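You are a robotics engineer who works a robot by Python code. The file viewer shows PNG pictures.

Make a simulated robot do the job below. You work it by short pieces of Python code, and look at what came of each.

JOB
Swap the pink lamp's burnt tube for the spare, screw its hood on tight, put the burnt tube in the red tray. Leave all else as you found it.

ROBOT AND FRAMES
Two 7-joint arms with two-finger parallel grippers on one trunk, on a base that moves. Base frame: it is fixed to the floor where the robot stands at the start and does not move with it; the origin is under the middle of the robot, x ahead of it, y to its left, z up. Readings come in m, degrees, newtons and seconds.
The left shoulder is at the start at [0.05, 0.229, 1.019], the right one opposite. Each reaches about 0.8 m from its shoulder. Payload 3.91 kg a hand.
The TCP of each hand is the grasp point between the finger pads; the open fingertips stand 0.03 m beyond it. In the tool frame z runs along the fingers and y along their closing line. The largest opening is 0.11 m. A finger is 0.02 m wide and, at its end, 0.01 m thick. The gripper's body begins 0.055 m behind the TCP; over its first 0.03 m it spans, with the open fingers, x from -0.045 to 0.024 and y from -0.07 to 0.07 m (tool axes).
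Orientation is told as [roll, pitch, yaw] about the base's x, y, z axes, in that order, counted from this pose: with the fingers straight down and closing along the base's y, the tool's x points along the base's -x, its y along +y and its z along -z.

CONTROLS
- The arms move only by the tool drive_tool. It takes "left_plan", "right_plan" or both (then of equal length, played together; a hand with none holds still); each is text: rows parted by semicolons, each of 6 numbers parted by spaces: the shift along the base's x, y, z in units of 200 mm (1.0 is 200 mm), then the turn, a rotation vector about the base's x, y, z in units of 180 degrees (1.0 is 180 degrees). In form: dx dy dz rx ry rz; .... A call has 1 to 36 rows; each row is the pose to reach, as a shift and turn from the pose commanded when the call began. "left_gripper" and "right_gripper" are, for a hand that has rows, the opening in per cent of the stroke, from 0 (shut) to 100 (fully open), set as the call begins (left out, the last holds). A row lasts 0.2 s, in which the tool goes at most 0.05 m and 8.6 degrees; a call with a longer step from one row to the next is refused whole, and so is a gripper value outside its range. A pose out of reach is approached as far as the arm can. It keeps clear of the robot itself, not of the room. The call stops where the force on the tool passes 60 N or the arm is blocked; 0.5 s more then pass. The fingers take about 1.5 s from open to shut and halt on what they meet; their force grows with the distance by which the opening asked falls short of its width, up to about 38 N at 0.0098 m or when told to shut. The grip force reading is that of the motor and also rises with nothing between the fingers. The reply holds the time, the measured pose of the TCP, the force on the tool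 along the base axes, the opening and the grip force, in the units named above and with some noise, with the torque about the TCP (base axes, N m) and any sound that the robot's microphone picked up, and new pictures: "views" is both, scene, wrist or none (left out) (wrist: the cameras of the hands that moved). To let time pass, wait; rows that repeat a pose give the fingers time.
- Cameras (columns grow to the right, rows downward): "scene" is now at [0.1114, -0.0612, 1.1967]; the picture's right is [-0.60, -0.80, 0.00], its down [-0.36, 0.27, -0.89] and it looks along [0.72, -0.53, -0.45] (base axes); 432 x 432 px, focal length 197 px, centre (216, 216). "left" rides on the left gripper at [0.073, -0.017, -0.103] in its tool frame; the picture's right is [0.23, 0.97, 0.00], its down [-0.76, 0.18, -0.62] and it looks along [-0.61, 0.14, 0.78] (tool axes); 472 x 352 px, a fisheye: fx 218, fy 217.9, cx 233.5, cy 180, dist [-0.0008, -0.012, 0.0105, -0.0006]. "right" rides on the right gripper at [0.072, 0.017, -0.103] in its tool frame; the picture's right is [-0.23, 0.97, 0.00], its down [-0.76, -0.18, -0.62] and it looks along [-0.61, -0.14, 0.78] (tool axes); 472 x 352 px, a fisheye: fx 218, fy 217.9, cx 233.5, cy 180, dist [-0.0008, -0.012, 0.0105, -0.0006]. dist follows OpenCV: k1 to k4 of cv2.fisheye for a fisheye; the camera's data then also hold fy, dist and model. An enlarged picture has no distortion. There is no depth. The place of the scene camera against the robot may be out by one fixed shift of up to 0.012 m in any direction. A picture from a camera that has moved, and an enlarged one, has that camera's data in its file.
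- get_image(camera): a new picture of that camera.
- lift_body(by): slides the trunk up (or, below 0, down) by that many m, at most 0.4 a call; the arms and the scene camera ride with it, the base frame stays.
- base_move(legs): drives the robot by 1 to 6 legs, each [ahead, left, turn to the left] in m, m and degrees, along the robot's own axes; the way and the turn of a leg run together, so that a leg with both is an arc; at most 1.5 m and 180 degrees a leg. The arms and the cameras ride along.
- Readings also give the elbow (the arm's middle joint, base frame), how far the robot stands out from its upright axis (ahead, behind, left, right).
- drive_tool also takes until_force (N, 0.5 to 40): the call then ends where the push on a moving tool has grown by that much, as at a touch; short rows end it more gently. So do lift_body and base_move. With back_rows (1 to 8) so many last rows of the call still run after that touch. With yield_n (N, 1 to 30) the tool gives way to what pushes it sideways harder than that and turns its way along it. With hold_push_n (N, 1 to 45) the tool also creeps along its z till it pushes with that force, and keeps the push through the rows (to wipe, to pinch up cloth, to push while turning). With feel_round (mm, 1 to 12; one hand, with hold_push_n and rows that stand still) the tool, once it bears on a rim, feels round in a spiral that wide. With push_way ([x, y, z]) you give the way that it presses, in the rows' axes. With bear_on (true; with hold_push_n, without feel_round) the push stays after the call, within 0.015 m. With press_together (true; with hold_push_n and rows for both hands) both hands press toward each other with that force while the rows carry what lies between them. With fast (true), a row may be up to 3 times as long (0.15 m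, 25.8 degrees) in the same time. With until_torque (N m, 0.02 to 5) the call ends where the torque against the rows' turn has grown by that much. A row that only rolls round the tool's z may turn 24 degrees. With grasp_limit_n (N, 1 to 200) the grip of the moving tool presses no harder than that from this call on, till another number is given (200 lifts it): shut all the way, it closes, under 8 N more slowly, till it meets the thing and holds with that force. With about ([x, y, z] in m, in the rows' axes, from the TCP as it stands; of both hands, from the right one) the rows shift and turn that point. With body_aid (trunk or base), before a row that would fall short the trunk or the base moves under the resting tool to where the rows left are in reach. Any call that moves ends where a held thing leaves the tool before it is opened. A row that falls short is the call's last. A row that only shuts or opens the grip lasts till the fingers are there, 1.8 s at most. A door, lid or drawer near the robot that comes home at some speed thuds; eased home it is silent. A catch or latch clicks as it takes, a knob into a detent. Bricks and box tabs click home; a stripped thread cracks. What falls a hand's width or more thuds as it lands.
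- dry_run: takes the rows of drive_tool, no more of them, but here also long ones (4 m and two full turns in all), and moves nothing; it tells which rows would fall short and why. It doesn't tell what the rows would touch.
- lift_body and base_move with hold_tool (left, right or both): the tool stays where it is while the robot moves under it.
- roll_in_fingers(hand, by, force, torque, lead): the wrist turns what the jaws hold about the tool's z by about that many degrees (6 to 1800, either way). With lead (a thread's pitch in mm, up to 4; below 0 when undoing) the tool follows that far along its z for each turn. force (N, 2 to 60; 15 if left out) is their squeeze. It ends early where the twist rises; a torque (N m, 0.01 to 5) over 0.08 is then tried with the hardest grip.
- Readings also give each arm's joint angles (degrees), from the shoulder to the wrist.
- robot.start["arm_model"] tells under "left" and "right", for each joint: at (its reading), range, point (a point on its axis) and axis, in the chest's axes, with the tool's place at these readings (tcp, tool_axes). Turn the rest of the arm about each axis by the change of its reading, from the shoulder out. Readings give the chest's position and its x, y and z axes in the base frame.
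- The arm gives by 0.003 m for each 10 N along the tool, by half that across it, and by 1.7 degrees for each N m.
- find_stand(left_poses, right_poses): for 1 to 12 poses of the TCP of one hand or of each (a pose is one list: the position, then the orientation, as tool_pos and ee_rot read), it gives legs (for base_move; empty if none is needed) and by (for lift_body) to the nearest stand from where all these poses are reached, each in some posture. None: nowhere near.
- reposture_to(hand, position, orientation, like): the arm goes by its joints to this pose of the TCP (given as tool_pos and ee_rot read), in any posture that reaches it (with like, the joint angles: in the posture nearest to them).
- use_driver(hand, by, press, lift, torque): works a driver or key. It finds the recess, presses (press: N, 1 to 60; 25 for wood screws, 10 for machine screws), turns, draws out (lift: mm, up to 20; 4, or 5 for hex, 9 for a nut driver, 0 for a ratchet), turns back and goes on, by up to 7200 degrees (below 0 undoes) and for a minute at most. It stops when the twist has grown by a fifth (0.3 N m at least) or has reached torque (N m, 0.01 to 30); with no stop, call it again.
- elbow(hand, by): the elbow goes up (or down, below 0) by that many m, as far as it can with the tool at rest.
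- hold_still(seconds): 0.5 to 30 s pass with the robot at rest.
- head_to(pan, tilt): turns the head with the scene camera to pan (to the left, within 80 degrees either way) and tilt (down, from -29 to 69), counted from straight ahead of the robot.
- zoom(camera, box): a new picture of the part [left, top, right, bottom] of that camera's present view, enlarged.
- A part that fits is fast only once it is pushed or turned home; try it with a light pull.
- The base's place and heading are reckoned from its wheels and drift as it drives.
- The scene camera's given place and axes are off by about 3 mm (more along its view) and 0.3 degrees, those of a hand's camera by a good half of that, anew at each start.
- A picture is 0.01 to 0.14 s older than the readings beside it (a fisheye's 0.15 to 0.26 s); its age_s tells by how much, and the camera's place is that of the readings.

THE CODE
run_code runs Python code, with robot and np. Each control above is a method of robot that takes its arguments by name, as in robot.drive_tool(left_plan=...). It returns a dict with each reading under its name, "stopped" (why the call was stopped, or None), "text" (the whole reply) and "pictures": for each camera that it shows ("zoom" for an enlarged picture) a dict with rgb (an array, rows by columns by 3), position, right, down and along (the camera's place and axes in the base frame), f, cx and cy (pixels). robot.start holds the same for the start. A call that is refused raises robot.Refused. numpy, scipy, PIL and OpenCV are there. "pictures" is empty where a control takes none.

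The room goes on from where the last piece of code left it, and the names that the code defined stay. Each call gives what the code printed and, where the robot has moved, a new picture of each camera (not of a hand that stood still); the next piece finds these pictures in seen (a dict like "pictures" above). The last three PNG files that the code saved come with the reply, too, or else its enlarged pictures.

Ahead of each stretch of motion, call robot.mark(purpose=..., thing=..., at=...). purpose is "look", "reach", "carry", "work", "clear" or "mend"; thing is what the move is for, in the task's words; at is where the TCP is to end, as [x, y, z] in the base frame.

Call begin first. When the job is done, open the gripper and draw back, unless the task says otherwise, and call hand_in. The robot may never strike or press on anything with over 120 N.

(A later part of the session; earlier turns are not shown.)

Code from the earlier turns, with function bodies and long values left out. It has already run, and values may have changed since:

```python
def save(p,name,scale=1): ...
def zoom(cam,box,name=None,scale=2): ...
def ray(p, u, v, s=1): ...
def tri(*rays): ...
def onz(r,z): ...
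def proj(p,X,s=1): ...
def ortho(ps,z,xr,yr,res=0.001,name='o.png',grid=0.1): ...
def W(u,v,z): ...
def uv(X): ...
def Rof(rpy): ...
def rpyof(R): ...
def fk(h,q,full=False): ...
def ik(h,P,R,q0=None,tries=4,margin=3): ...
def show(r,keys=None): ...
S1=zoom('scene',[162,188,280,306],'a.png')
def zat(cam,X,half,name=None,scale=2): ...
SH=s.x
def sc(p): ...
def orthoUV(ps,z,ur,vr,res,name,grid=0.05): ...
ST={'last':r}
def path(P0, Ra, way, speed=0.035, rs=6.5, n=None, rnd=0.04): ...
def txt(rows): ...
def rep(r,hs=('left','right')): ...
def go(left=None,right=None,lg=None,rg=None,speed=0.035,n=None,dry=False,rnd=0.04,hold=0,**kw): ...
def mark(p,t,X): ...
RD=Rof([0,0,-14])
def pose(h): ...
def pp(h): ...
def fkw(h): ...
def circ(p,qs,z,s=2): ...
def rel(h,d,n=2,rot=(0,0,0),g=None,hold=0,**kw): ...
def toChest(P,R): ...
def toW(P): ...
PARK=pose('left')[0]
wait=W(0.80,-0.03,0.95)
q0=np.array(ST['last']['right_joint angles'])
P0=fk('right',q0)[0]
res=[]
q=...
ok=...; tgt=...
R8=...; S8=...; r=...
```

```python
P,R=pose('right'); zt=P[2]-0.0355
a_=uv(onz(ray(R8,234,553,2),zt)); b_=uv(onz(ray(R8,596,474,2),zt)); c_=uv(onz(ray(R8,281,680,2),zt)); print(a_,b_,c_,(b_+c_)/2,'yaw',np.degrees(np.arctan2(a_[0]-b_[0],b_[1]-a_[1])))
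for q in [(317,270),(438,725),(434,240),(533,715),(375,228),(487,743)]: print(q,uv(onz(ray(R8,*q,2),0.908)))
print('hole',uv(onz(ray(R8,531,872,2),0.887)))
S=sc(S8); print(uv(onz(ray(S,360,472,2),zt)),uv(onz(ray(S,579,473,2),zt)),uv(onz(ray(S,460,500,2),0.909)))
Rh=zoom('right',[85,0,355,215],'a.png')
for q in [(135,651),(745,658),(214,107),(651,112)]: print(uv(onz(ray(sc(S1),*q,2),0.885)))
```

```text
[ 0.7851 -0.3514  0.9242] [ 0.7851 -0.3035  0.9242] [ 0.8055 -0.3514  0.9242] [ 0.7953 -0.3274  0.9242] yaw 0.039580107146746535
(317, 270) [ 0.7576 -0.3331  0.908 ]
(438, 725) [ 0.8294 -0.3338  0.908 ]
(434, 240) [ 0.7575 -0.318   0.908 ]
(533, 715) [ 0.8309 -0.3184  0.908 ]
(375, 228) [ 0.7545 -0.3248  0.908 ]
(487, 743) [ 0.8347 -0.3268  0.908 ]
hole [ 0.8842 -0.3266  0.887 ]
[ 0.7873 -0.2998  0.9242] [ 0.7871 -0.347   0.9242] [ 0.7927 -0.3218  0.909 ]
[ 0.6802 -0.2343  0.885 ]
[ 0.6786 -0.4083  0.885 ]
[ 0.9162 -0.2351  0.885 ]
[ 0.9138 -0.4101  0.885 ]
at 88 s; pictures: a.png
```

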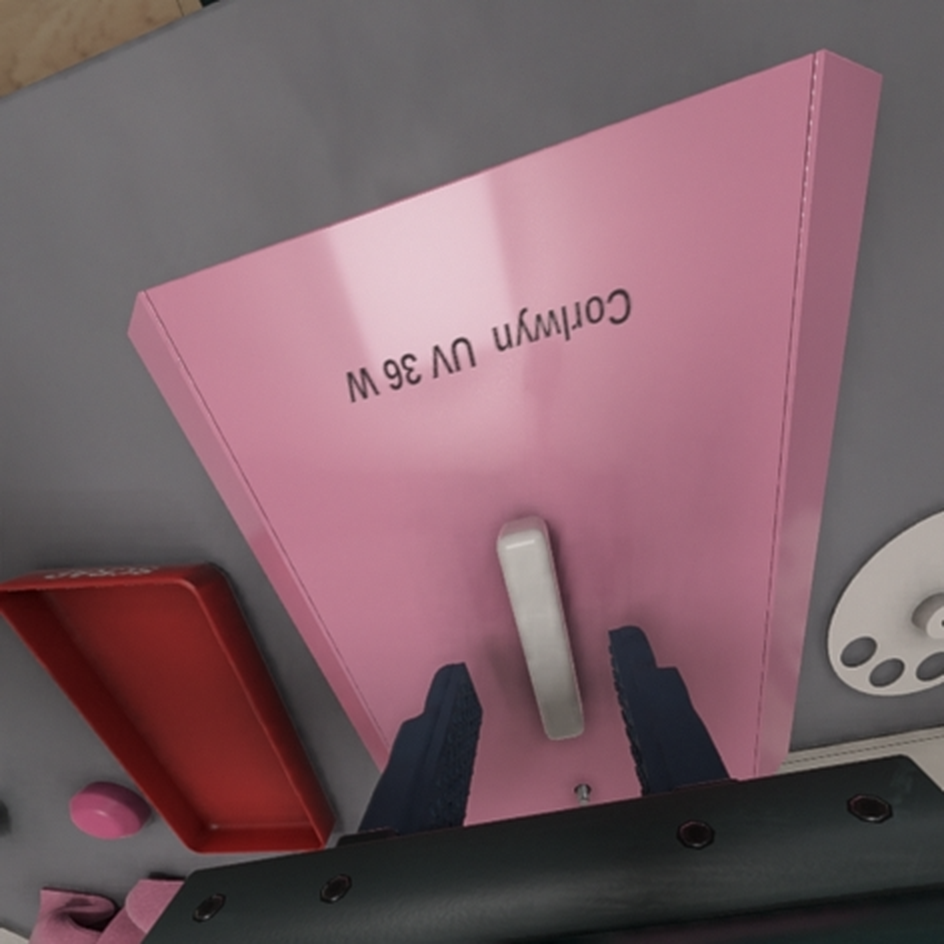

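```python
mark('reach',"the hood",W(0.795,-0.325,0.927))
P,R=pose('right')
RH=Rof([0,0,-14.45])
r=go(right=[(P+W(0,0.0016,-0.033),RH)],n=5,rg=26)
r=rel('right',(0,0,0),n=1,g=0); HG=pp('right'); HGr=dict(r)
Rg0=zoom('right',[180,110,290,220],'a.png'); Sg0=zat('scene',W(0.81,-0.323,0.88),62,'b.png')
mark('carry',"the hood",W(0.665,-0.77,0.92))
r=rel('right',(0,0,0.018),n=4,until_force=12); pp('right')
Rg1=zoom('right',[180,110,290,220],'c.png')
go(right=[(HG[0]+[0,0,0.12],RH),(W(0.68,-0.77,1.04),RH),(W(0.665,-0.77,0.92),RH)],dry=True)
```

```text
t 89.2 stopped: None
  right uvz [ 0.7959 -0.3235  0.9276] rot [0.0, -0.1, -14.5] F [ 0.7 -0.3  0.4] T [0.03 0.06 0.02] open 0.0283 grip 0.0 q [91.3, 16.6, -91.4, 93.8, 91.1, -88.8, 77.9] elbow [ 0.71 -0.62  1.12]
  > right joints allow a turn about the tool's z of: [90.0, -250.0]
t 89.7 stopped: None
  right uvz [ 0.796  -0.3236  0.9278] rot [0.0, -0.1, -14.5] F [ 1.2 -0.7  0.3] T [ 0.02 -0.    0.01] open 0.0157 grip 37.5 q [91.3, 16.6, -91.4, 93.8, 91.1, -88.9, 77.9] elbow [ 0.71 -0.62  1.12]
  > left_mean force: [-0.02, -0.02, -0.27]
  > right_mean force: [0.41, -0.16, 0.09]
  > right joints allow a turn about the tool's z of: [90.0, -250.0]
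  cam-pose right [ 0.7954 -0.3248  0.9279] [  0.02  -0.06 -14.52]
t 91.0 stopped: None
  right uvz [ 0.7967 -0.3229  0.9462] rot [0.0, 0.0, -14.5] F [-0.   0.2 -3.5] T [-0.01  0.04 -0.02] open 0.0156 grip 37.9 q [92.8, 16.4, -89.9, 93.3, 92.7, -90.7, 77.6] elbow [ 0.71 -0.61  1.13]
  > right joints allow a turn about the tool's z of: [90.0, -250.0]
  cam-pose right [ 0.7971 -0.3254  0.9459] [ -0.02  -0.04 -14.49]
every row is in reach
at 91 s; pictures: scene, right, a.png, b.png, c.png
```

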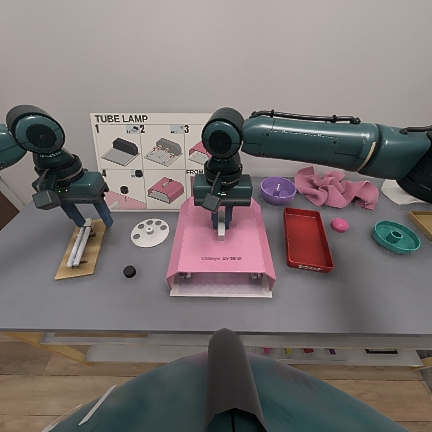

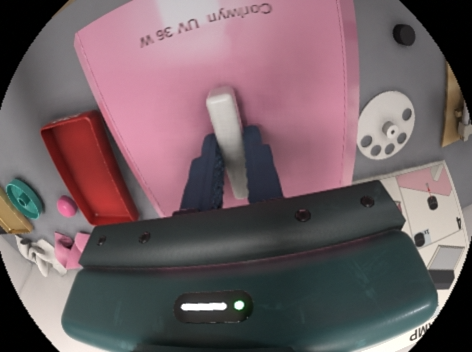

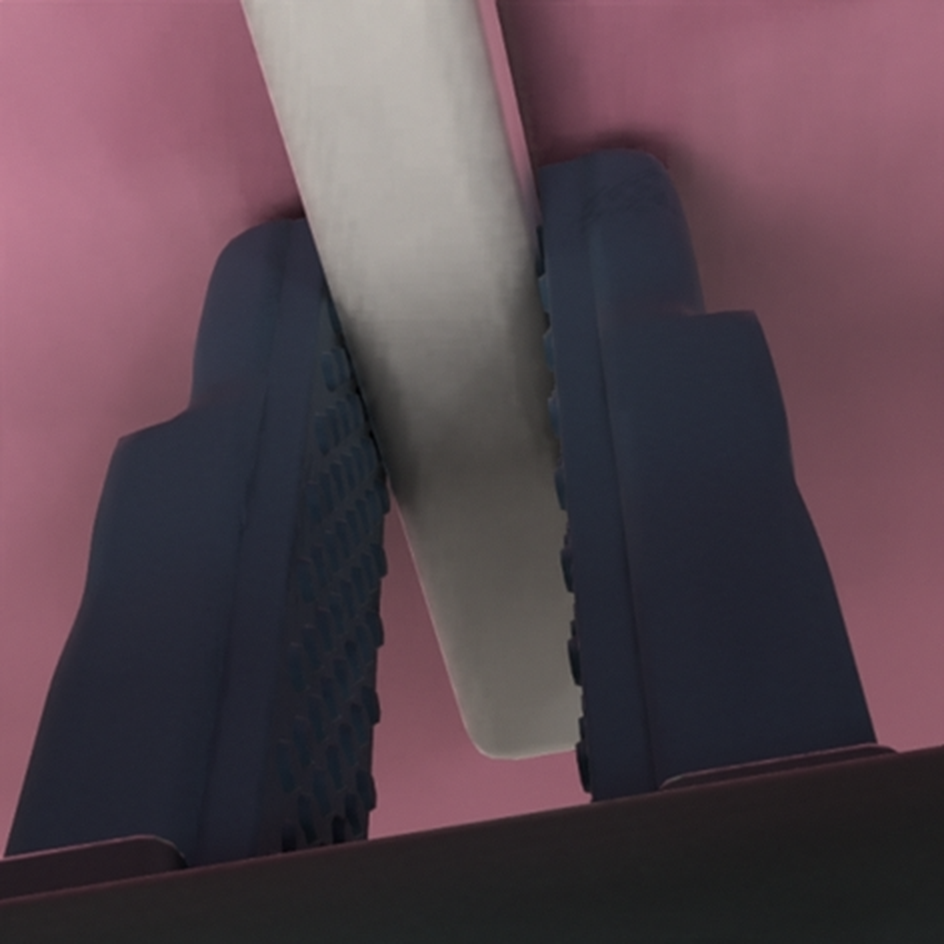

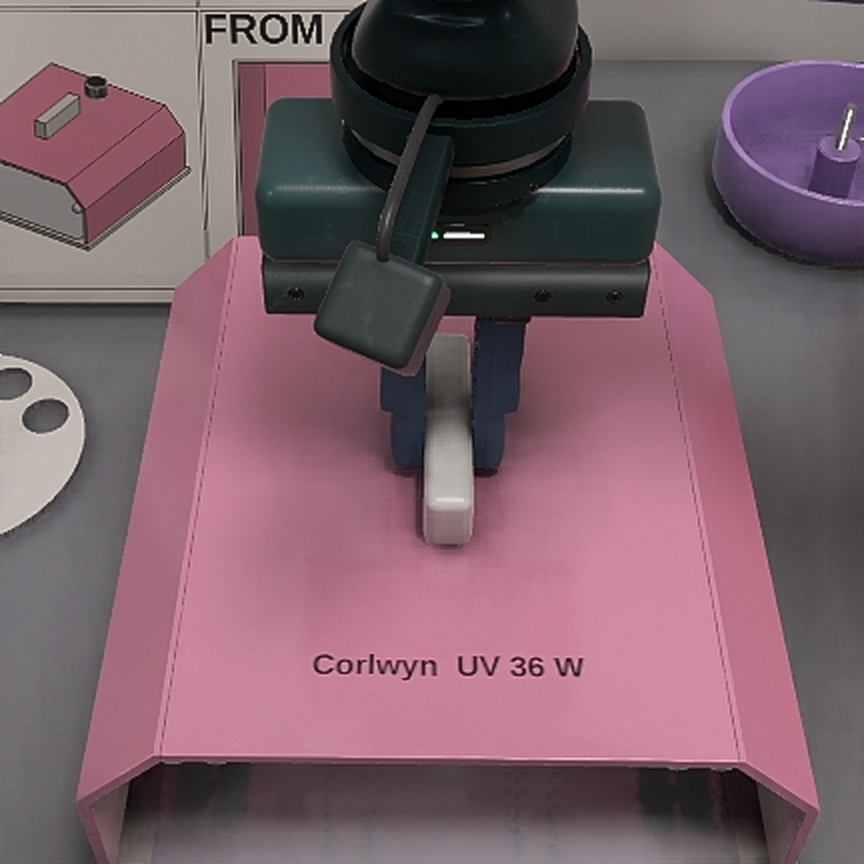

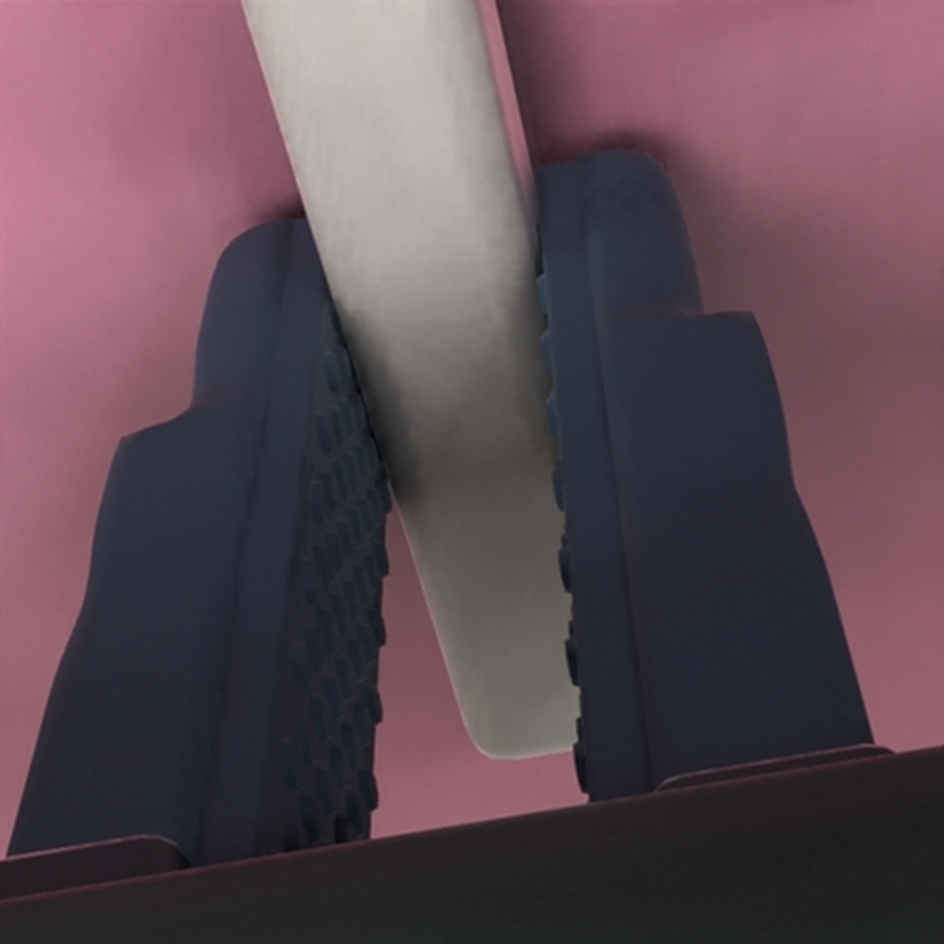

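```python
P,R=pose('right')
r=go(right=[(P+[0,0,0.112],R),(W(0.72,-0.58,1.058),R),(W(0.665,-0.77,0.995),R),(W(0.665,-0.77,0.938),R)],rnd=0.03,speed=0.032); pp('right')
Sa=zat('scene',W(0.72,-0.72,0.82),90,'a.png'); S11=zoom('scene',[162,188,280,306],'b.png')
```

```text
t 95.9 stopped: None
  right uvz [ 0.6639 -0.7688  0.9386] rot [0.0, 0.0, -14.5] F [-0.  -0.8 -2.3] T [-0.02  0.    0.01] open 0.0156 grip 38.3 q [90.2, 99.9, -87.7, 119.9, 91.2, -92.2, 20.6] elbow [ 0.37 -0.85  1.12]
  > right joints allow a turn about the tool's z of: [150.0, -190.0]
  cam-pose right [ 0.6637 -0.7695  0.9386] [  0.01  -0.05 -14.44]
at 96 s; pictures: scene, right, a.png, b.png
```

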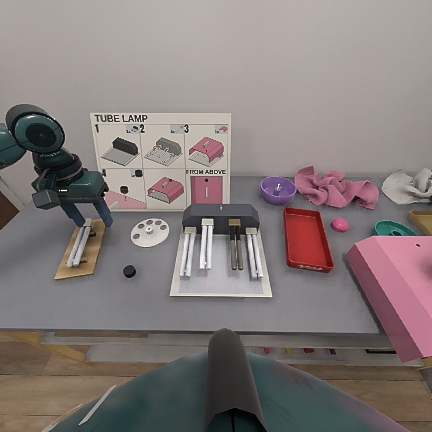

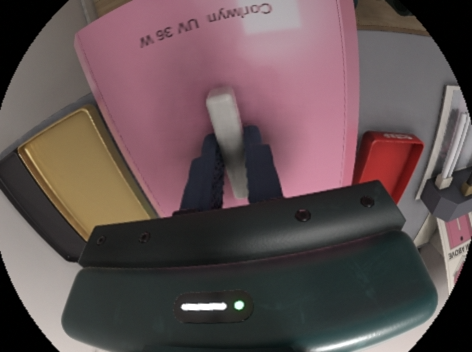

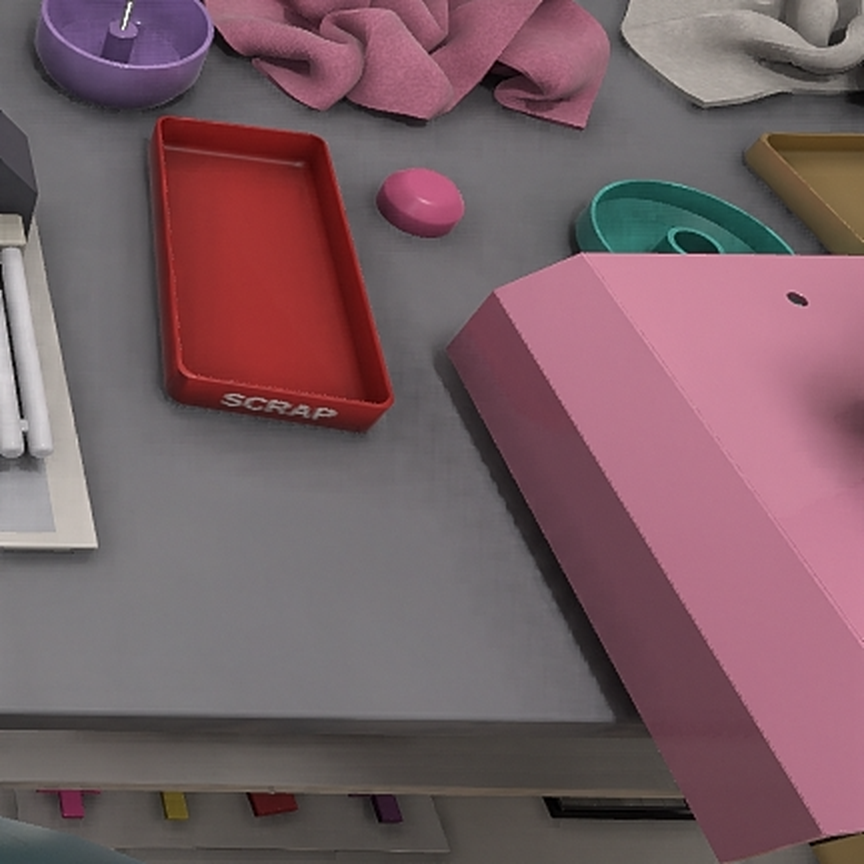

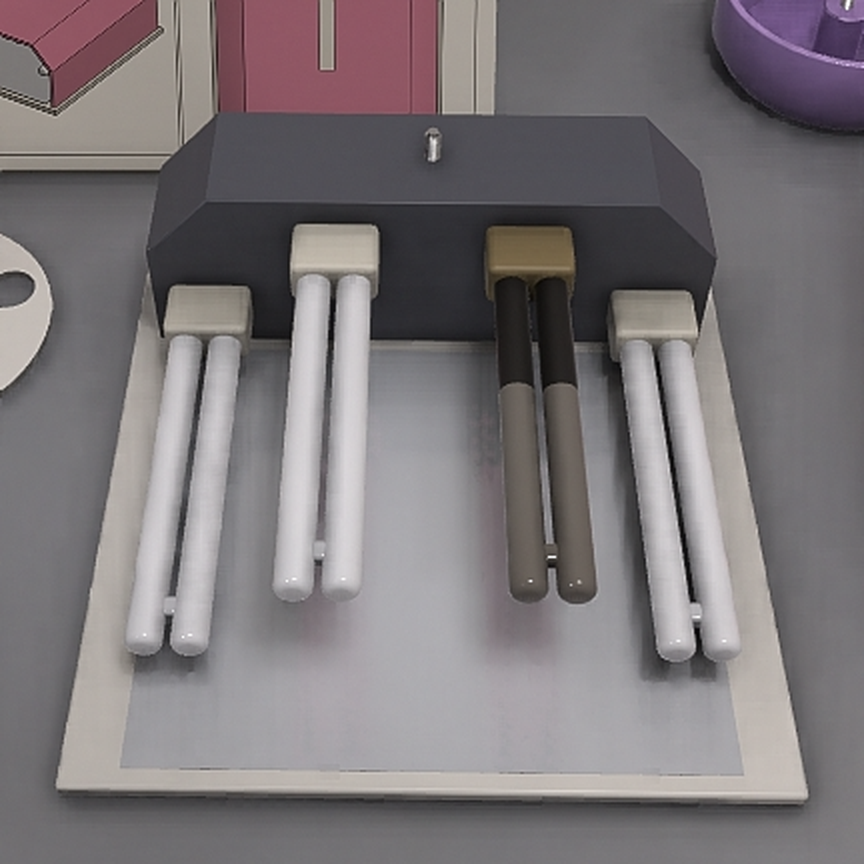

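```python
r=rel('right',(0,0,-0.028),n=8,until_force=3); HP=pp('right')
Sa=zat('scene',W(0.72,-0.72,0.82),90,'a.png'); S12=zat('scene',W(0.81,-0.36,0.86),36,'b.png'); R12=zat('right',W(0.82,-0.36,0.86),40,'c.png'); L12=zat('left',W(0.82,-0.36,0.86),50,'d.png')
```

```text
t 97.8 stopped: stopped in row 7 (right hand): the force on the tool changed by as much as was asked; the commanded pose now lies on the row's line, as far along as the tool got
  right uvz [ 0.6649 -0.7681  0.9207] rot [0.0, -0.1, -14.5] F [ 0.2  0.1 -2.2] T [ 0.13 -0.03  0.01] open 0.0156 grip 37.9 q [88.0, 99.8, -89.3, 120.0, 89.6, -88.6, 20.8] elbow [ 0.38 -0.85  1.12]
  > right joints allow a turn about the tool's z of: [150.0, -190.0]
  > stopped in row 7 (right hand): the force on the tool changed by as much as was asked; the commanded pose now lies on the row's line, as far along as the tool got
  cam-pose right [ 0.6634 -0.7699  0.9196] [ -0.06  -0.09 -14.49]
at 98 s; pictures: scene, right, b.png, c.png, d.png
```

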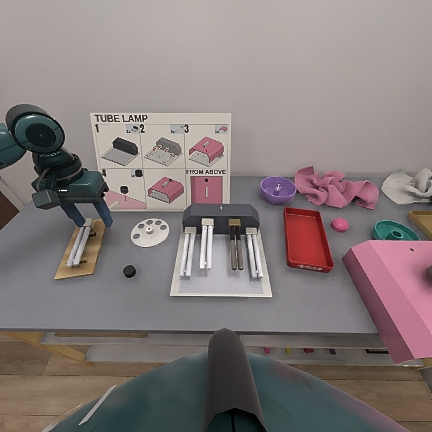

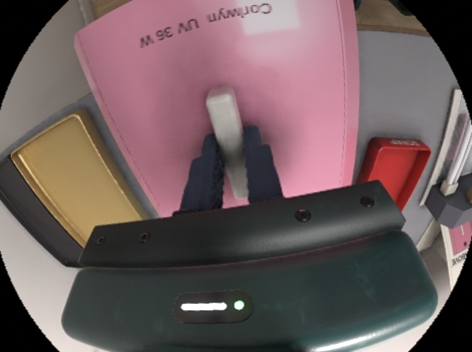

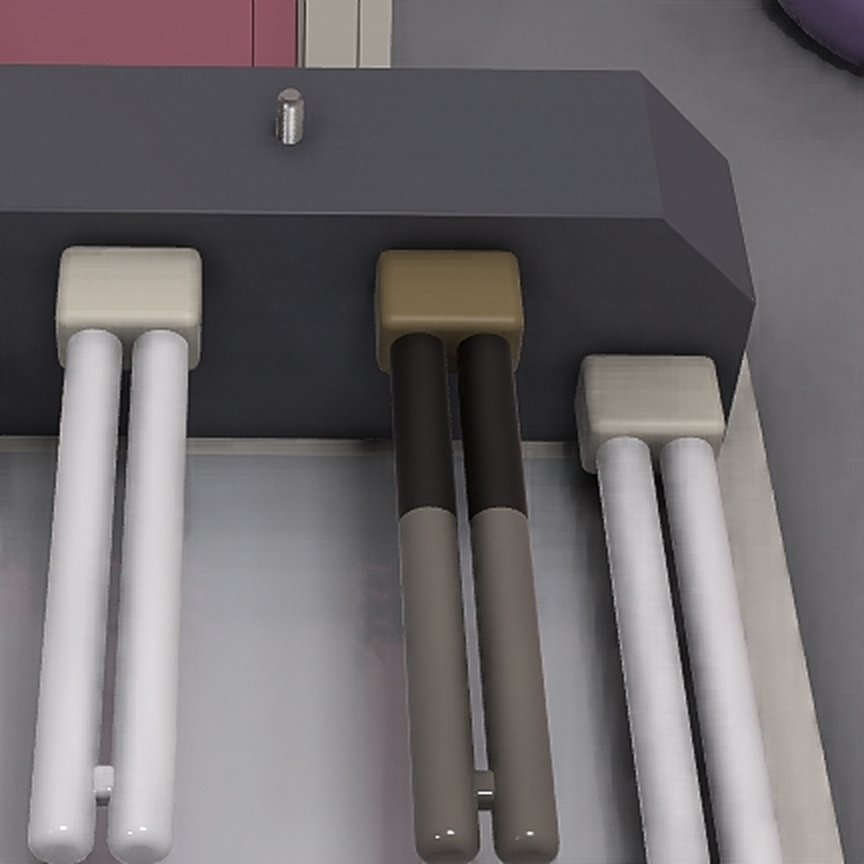

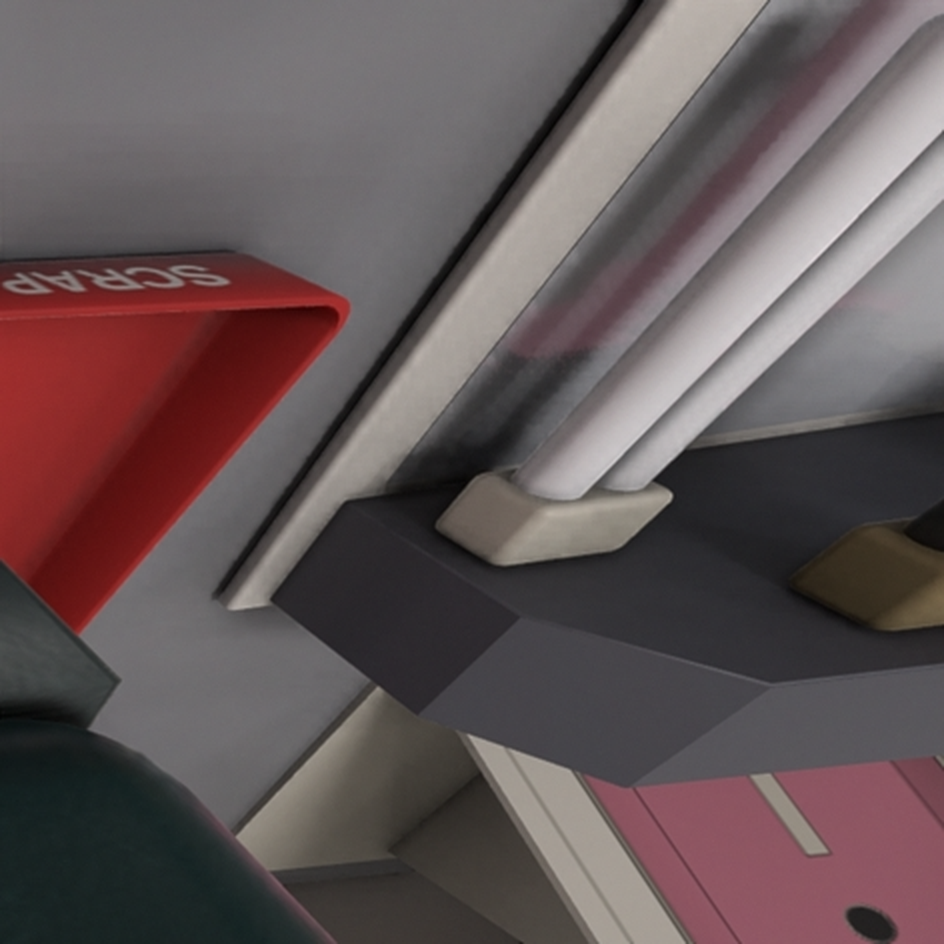

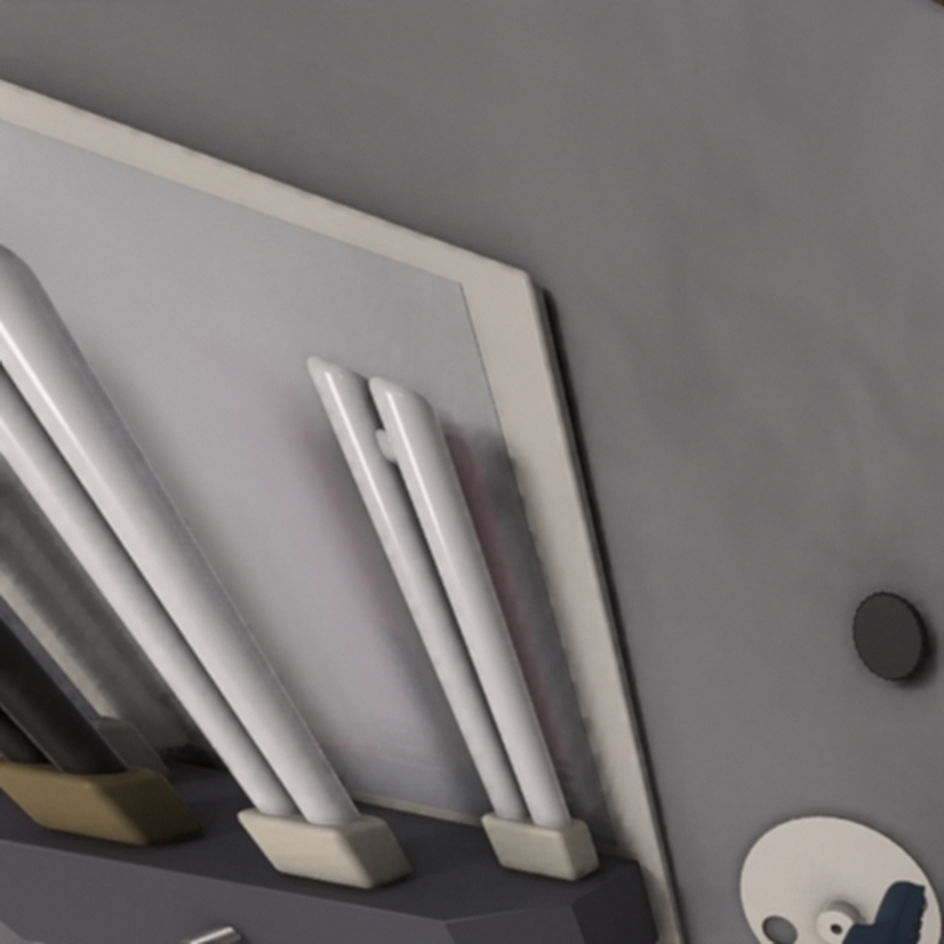

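```python
def cor(p,d):
    q=dict(p); q['position']=np.array(p['position'])+W(*d); return q
def sc(p): return cor(p,uv(SH)+np.array([-0.0015,-0.003,0.0025]))
def lc(p): return cor(p,(-0.002,-0.002,0.002))
S=sc(S12); Lq=lc(L12)
for n,rs in {'cap TBR':(ray(S,514,252,2),ray(R12,880,630,2)),'cap TBL':(ray(S,382,251,2),ray(Lq,145,844,2)),'hous TFR':(ray(S,662,218,2),ray(R12,773,684,2)),'hous TBR':(ray(S,640,71,2),ray(R12,628,788,2)),'hous shFR':(ray(S,755,298,2),ray(R12,521,617,2)),
  'hous TFL':(ray(sc(S11),206,202,2),ray(Lq,445,919,2)),'cap4 TBL':(ray(S,584,355,2),ray(R12,617,552,2)),'cap4 TBR':(ray(S,712,357,2),ray(R12,497,567,2)),'cap2 TBL':(ray(S,63,248,2),ray(Lq,370,888,2)),'cap2 TBR':(ray(S,198,249,2),ray(Lq,277,873,2))}.items():
    x,e=tri(*rs); print(n,uv(x),np.round(e,4))
for q in [(380,322),(522,322),(450,251)]: print(uv(onz(ray(S,*q,2),0.872)))
print('tips',uv(onz(ray(sc(S11),552,588,2),0.862)),'bridge',uv(onz(ray(S,485,790,2),0.862)))
# tray
for q in [(158,118),(327,135),(393,403),(178,372)]: print('tray rim',uv(onz(ray(sc(Sa),*q,2),0.822)))
for q in [(172,402),(372,431)]: print('tray foot',uv(onz(ray(sc(Sa),*q,2),0.795)))
L13=zat('left',W(0.82,0.08,0.82),70,'a.png'); save(Sa,'b.png',2)
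```

```text
cap TBR [ 0.8581 -0.3772  0.8734] [0.0002 0.0002]
cap TBL [ 0.8568 -0.3466  0.8781] [0.002 0.002]
hous TFR [ 0.8594 -0.4102  0.8835] [0.0001 0.0001]
hous TBR [ 0.9088 -0.4109  0.8841] [0.0005 0.0005]
hous shFR [ 0.8604 -0.436   0.8551] [0.0006 0.0006]
hous TFL [ 0.8586 -0.241   0.8886] [0.0017 0.0017]
cap4 TBL [ 0.8583 -0.3972  0.8384] [0.0004 0.0004]
cap4 TBR [ 0.8572 -0.4278  0.8388] [0.0002 0.0002]
cap2 TBL [ 0.8568 -0.2736  0.8792] [0.0023 0.0023]
cap2 TBR [ 0.8574 -0.3045  0.8791] [0.0027 0.0027]
[ 0.8377 -0.3455  0.872 ]
[ 0.8378 -0.3775  0.872 ]
[ 0.86   -0.3626  0.872 ]
tips [ 0.7121 -0.3607  0.862 ] bridge [ 0.7237 -0.3615  0.862 ]
tray rim [ 0.9571 -0.5386  0.822 ]
tray rim [ 0.9406 -0.6489  0.822 ]
tray rim [ 0.7373 -0.6085  0.822 ]
tray rim [ 0.7557 -0.5004  0.822 ]
tray foot [ 0.7533 -0.5035  0.795 ]
tray foot [ 0.736  -0.6079  0.795 ]
at 98 s; pictures: a.png, b.png
```

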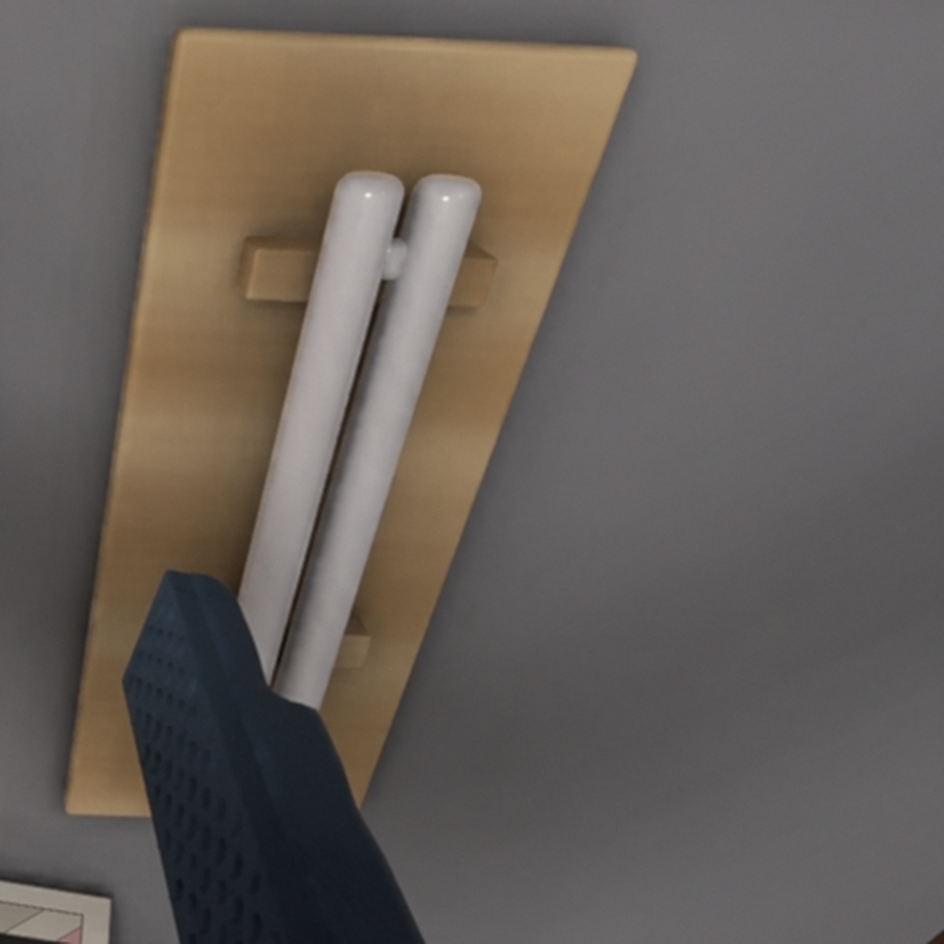

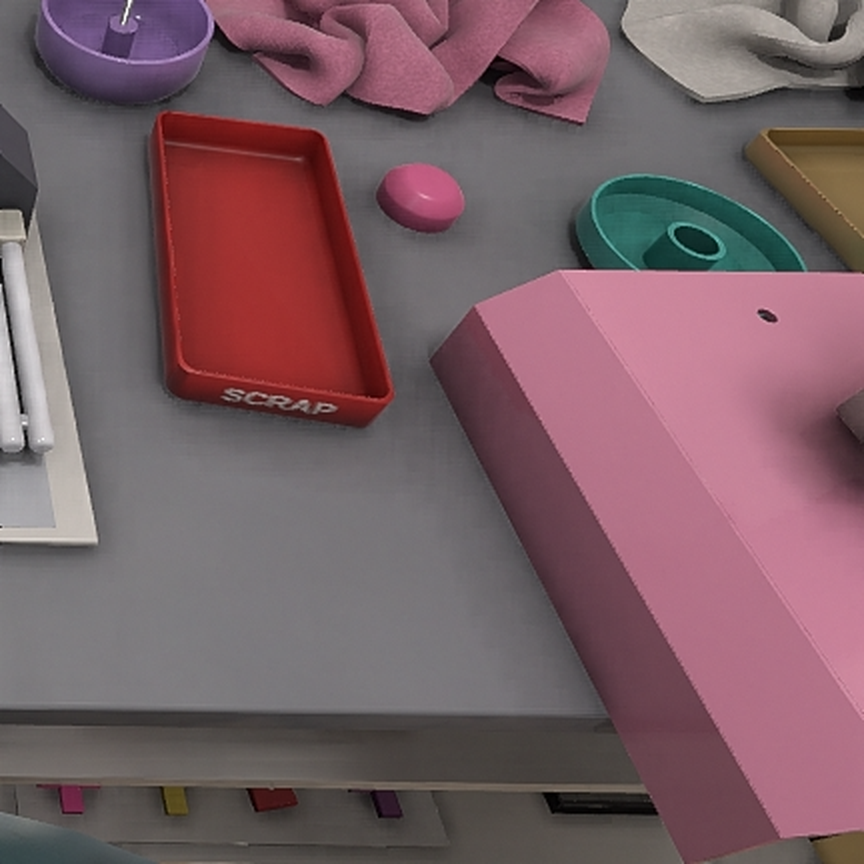

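```python
capP=W(0.8465,-0.362,0.8875)
mark('clear',"the hood",HP[0]+[0,0,0.05])
r=rel('right',(0,0,0),n=1,g=44)
Rg2=zoom('right',[180,110,290,220])
mark('reach',"the burnt tube",capP)
P,R=pose('right')
way=[(P+[0,0,0.065],R),(W(0.835,-0.38,0.975),RH),(capP+[0,0,0.04],RH)]
go(right=way,dry=True)
r=go(right=way,rnd=0.03); pp('right')
R14=zat('right',W(0.82,-0.362,0.87),80,'a.png'); S14=zat('scene',W(0.83,-0.36,0.87),36,'b.png')
```

```text
t 98.6 stopped: None
  right uvz [ 0.6649 -0.7682  0.9207] rot [0.0, -0.1, -14.5] F [-0.8 -0.7  0.3] T [ 0.   -0.01 -0.01] open 0.0485 grip 0.0 q [87.9, 99.8, -89.3, 119.9, 89.6, -88.6, 20.8] elbow [ 0.38 -0.85  1.12]
  > left_mean force: [-0.16, 0.0, -0.03]
  > right_mean force: [-0.07, -0.08, -0.66]
  > right joints allow a turn about the tool's z of: [150.0, -190.0]
every row is in reach
t 102.6 stopped: None
  right uvz [ 0.8471 -0.3611  0.926 ] rot [0.0, -0.1, -14.5] F [0.4 0.8 0.2] T [ 0.03 -0.05  0.01] open 0.0485 grip 0.1 q [88.8, 19.4, -88.3, 85.2, 88.7, -91.1, 66.5] elbow [ 0.71 -0.63  1.11]
  > right joints allow a turn about the tool's z of: [100.0, -230.0]
  cam-pose right [ 0.8461 -0.3624  0.9256] [  0.03  -0.04 -14.54]
at 103 s; pictures: scene, right, a.png, b.png
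```

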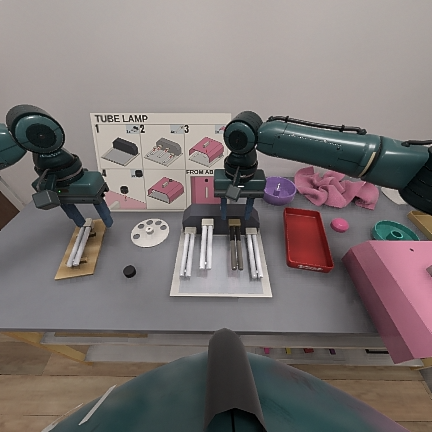

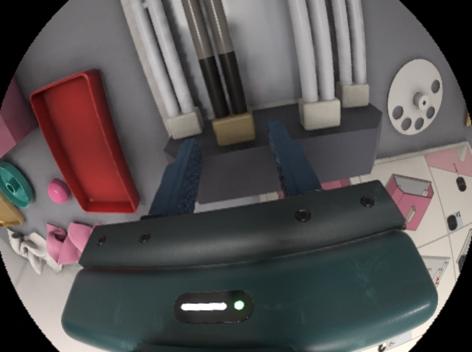

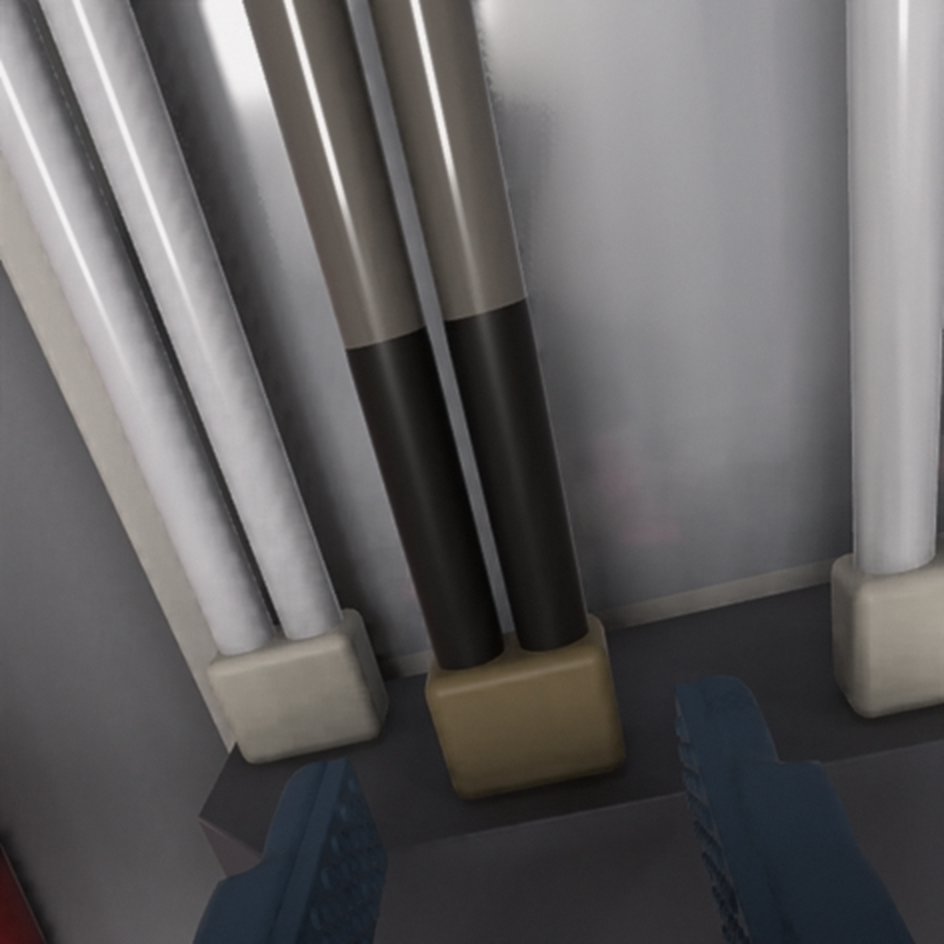

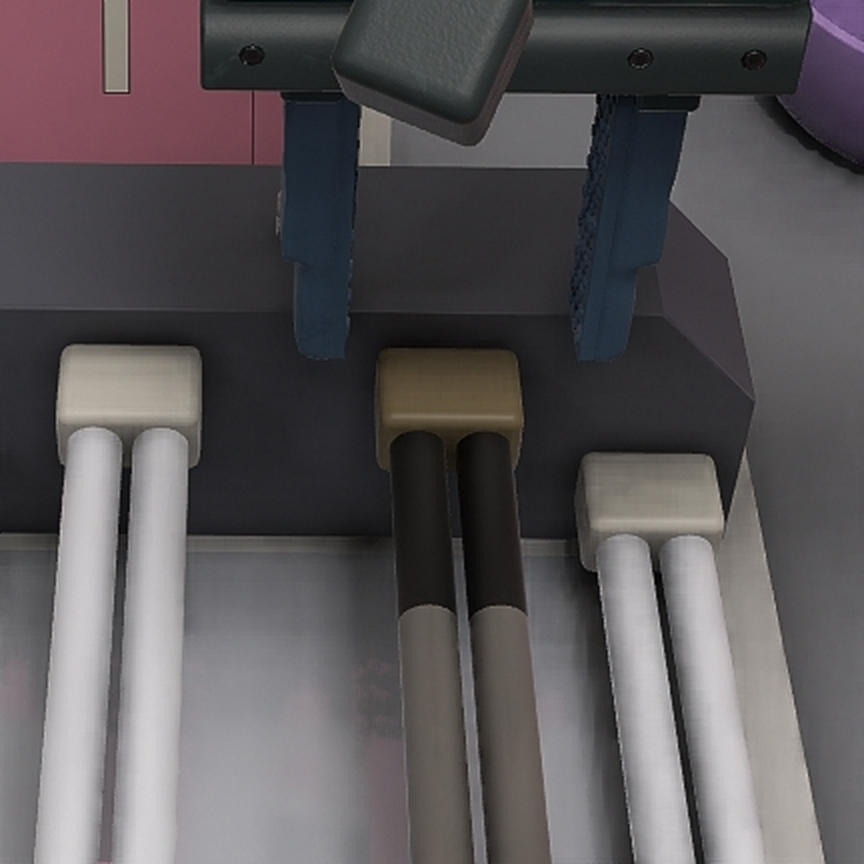

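```python
P,R=pose('right'); zt=P[2]-0.0345
a_=uv(onz(ray(R14,348,759,2),zt)); b_=uv(onz(ray(R14,678,688,2),zt)); c_=uv(onz(ray(R14,388,858,2),zt)); print(a_,b_,c_,(b_+c_)/2)
for q in [(427,690),(606,645),(455,795),(626,760),(540,785),(515,663)]: print(q,uv(onz(ray(R14,*q,2),0.8725)))
print('housing edge',uv(onz(ray(R14,450,838,2),0.8835)),uv(onz(ray(R14,900,750,2),0.8835)))
print('shFR',tri(ray(R14,200,817,2),ray(R12,521,617,2))[1],uv(tri(ray(R14,200,817,2),ray(R12,521,617,2))[0]))
print('gap',uv(onz(ray(R14,358,0,2),0.863)),uv(onz(ray(R14,507,625,2),0.863)))
S=sc(S14); print(uv(onz(ray(S,344,358,2),zt)),uv(onz(ray(S,579,360,2),zt)),uv(onz(ray(S,451,400,2),0.8735)))
```

```text
[ 0.8366 -0.3882  0.8911] [ 0.8371 -0.3358  0.8911] [ 0.8558 -0.388   0.8911] [ 0.8464 -0.3619  0.8911]
(427, 690) [ 0.8359 -0.3764  0.8725]
(606, 645) [ 0.8354 -0.3452  0.8725]
(455, 795) [ 0.8566 -0.3774  0.8725]
(626, 760) [ 0.857  -0.3456  0.8725]
(540, 785) [ 0.8583 -0.3617  0.8725]
(515, 663) [ 0.8348 -0.3606  0.8725]
housing edge [ 0.8589 -0.3784  0.8835] [ 0.8601 -0.3011  0.8835]
shFR [0.0008347151933830044, 0.0008347151933830305] [ 0.8597 -0.4352  0.854 ]
gap [ 0.7519 -0.3601  0.863 ] [ 0.8316 -0.3613  0.863 ]
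[ 0.8386 -0.3368  0.8911] [ 0.8381 -0.3885  0.8911] [ 0.8424 -0.3618  0.8735]
at 103 s; pictures: none, as the robot has not moved
```

```python
r=go(right=[(P+W(0,0.0006,-0.0378),R)],n=5,rg=41)
print(r['right_ft_force'])
if abs(r['right_ft_force'][2])<3:
    r=rel('right',(0,0,0),n=1,g=0); TG=pp('right'); TGr=dict(r)
    Rt0=zoom('right',[160,80,310,230],'a.png'); St0=zat('scene',W(0.83,-0.36,0.87),36,'b.png')
    mark('work',"the burnt tube",TG[0]+W(-0.035,0,0))
    r=rel('right',(-0.008,0.00007,0),n=4,until_force=22); pp('right')
    St1=zat('scene',W(0.83,-0.36,0.87),36,'c.png')
```

```text
t 104.0 stopped: None
  right uvz [ 0.8474 -0.3591  0.8903] rot [0.0, -0.1, -14.5] F [-0.2  0.5 -0.5] T [0.02 0.   0.  ] open 0.0457 grip 0.1 q [85.1, 18.9, -90.0, 84.6, 85.5, -88.0, 66.4] elbow [ 0.71 -0.63  1.09]
  > right joints allow a turn about the tool's z of: [100.0, -230.0]
[-0.1, 0.5, -0.5]
t 104.8 stopped: None
  right uvz [ 0.847  -0.3615  0.8892] rot [-0.2, -0.1, -14.5] F [ 0.3 -4.4  1.5] T [-0.07 -0.01 -0.01] open 0.0308 grip 38.4 q [85.1, 19.0, -90.0, 84.6, 85.4, -88.2, 66.4] elbow [ 0.71 -0.62  1.09]
  > left_mean force: [0.27, -0.12, 0.16]
  > right_mean force: [-0.54, -2.15, 0.22]
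  > right joints allow a turn about the tool's z of: [100.0, -230.0]
  cam-pose right [ 0.8458 -0.3618  0.889 ] [ -0.13  -0.04 -14.57]
t 106.1 stopped: None
  right uvz [ 0.8404 -0.3605  0.8887] rot [0.0, 0.0, -14.4] F [-0.7 -0.2  0.3] T [ 0.01 -0.05 -0.01] open 0.0308 grip 38.2 q [85.0, 19.7, -89.9, 86.9, 85.2, -88.0, 67.9] elbow [ 0.7  -0.63  1.09]
  > right joints allow a turn about the tool's z of: [100.0, -240.0]
  > heard: pop
  cam-pose right [ 0.8378 -0.3603  0.8883] [  0.07  -0.14 -14.46]
at 106 s; pictures: scene, right, a.png, b.png, c.png
```

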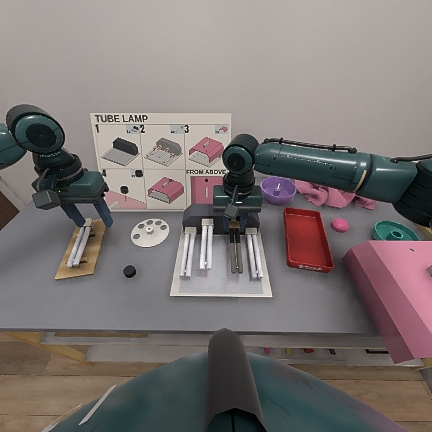

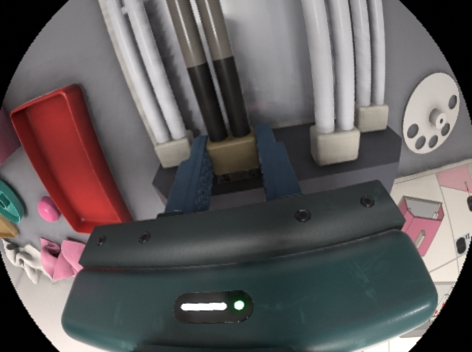

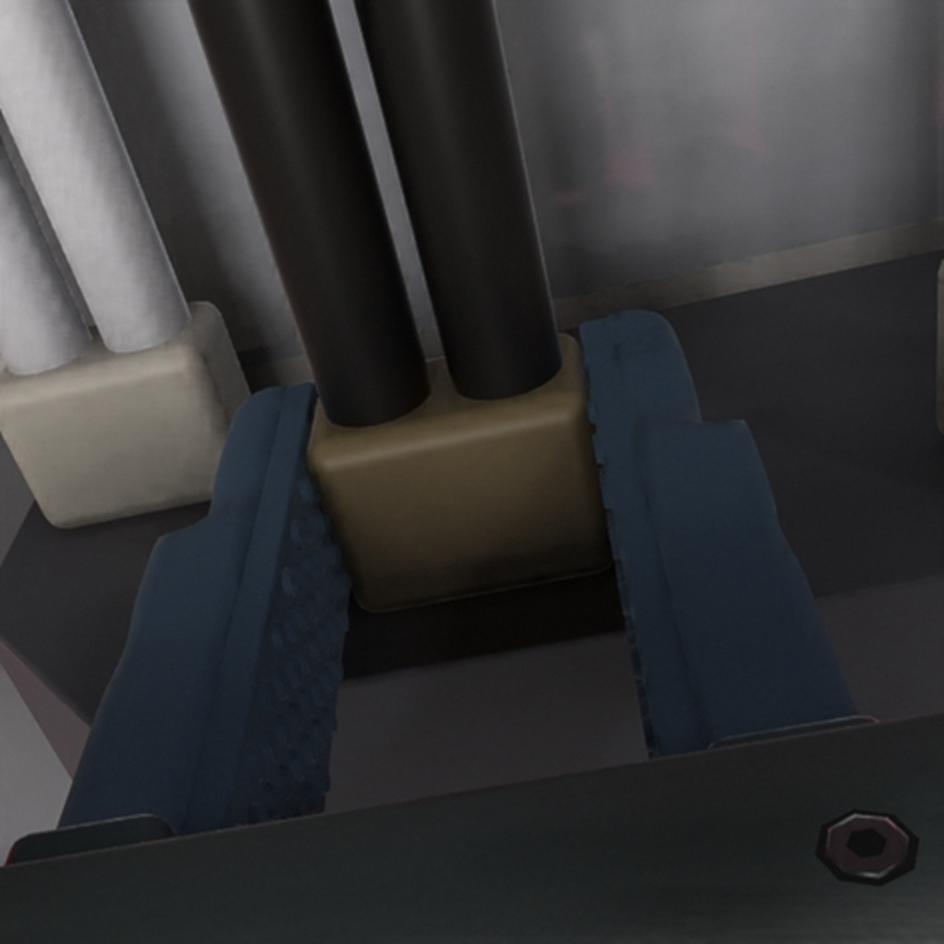

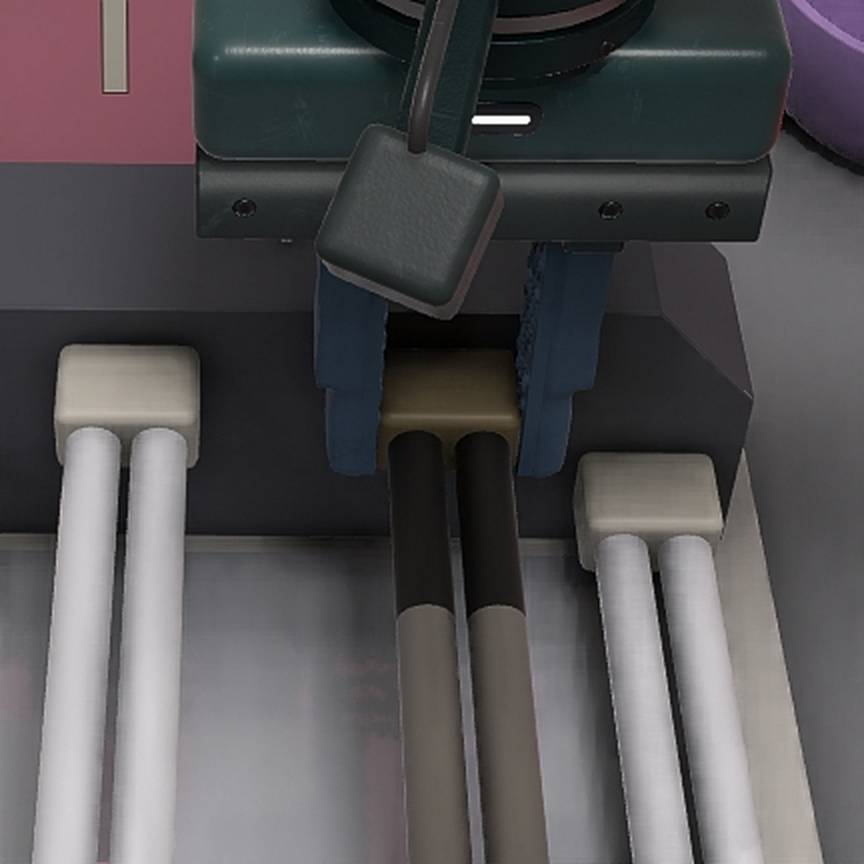

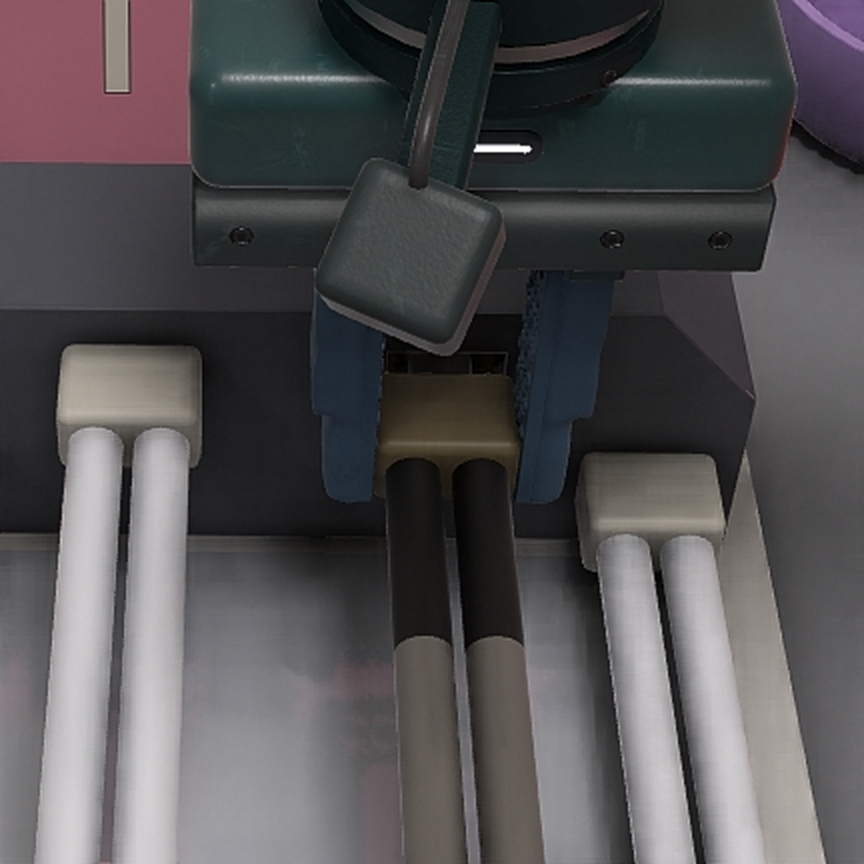

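```python
r=rel('right',(-0.025,0.0002,0),n=3); pp('right')
Rt1=zoom('right',[160,80,310,230],'a.png')
trayP=W(0.9005,-0.5843,0.836); RT=Rof([0,0,-25])
mark('carry',"the burnt tube",trayP)
P,R=pose('right')
r=go(right=[(P+W(-0.008,0,0.055),R),(W(0.83,-0.50,0.945),Rof([0,0,-21])),(trayP+[0,0,0.085],RT),(trayP+[0,0,0.035],RT)],rnd=0.025,speed=0.032); pp('right')
Sa=zat('scene',W(0.85,-0.574,0.82),45,'b.png'); Ssock=zat('scene',W(0.86,-0.362,0.863),24,'c.png')
```

```text
t 107.0 stopped: None
  right uvz [ 0.8129 -0.3608  0.8902] rot [0.0, -0.1, -14.4] F [ 0.7 -0.1  0.6] T [-0.02 -0.05 -0.03] open 0.0308 grip 38.2 q [84.6, 21.6, -89.8, 93.4, 84.7, -88.5, 72.5] elbow [ 0.7  -0.64  1.09]
  > right joints allow a turn about the tool's z of: [100.0, -240.0]
  cam-pose right [ 0.8131 -0.3607  0.889 ] [ -0.    -0.21 -14.47]
t 109.9 stopped: None
  right uvz [ 0.8989 -0.5849  0.8707] rot [0.0, 0.1, -24.8] F [-0.2  0.3  0.5] T [-0.04 -0.01 -0.02] open 0.0308 grip 38.4 q [83.2, 43.3, -89.5, 78.5, 86.0, -85.0, 46.5] elbow [ 0.65 -0.74  1.09]
  > right joints allow a turn about the tool's z of: [120.0, -210.0]
  cam-pose right [ 0.9001 -0.5846  0.8693] [ -0.06   0.12 -24.83]
at 110 s; pictures: scene, right, a.png, b.png, c.png
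```

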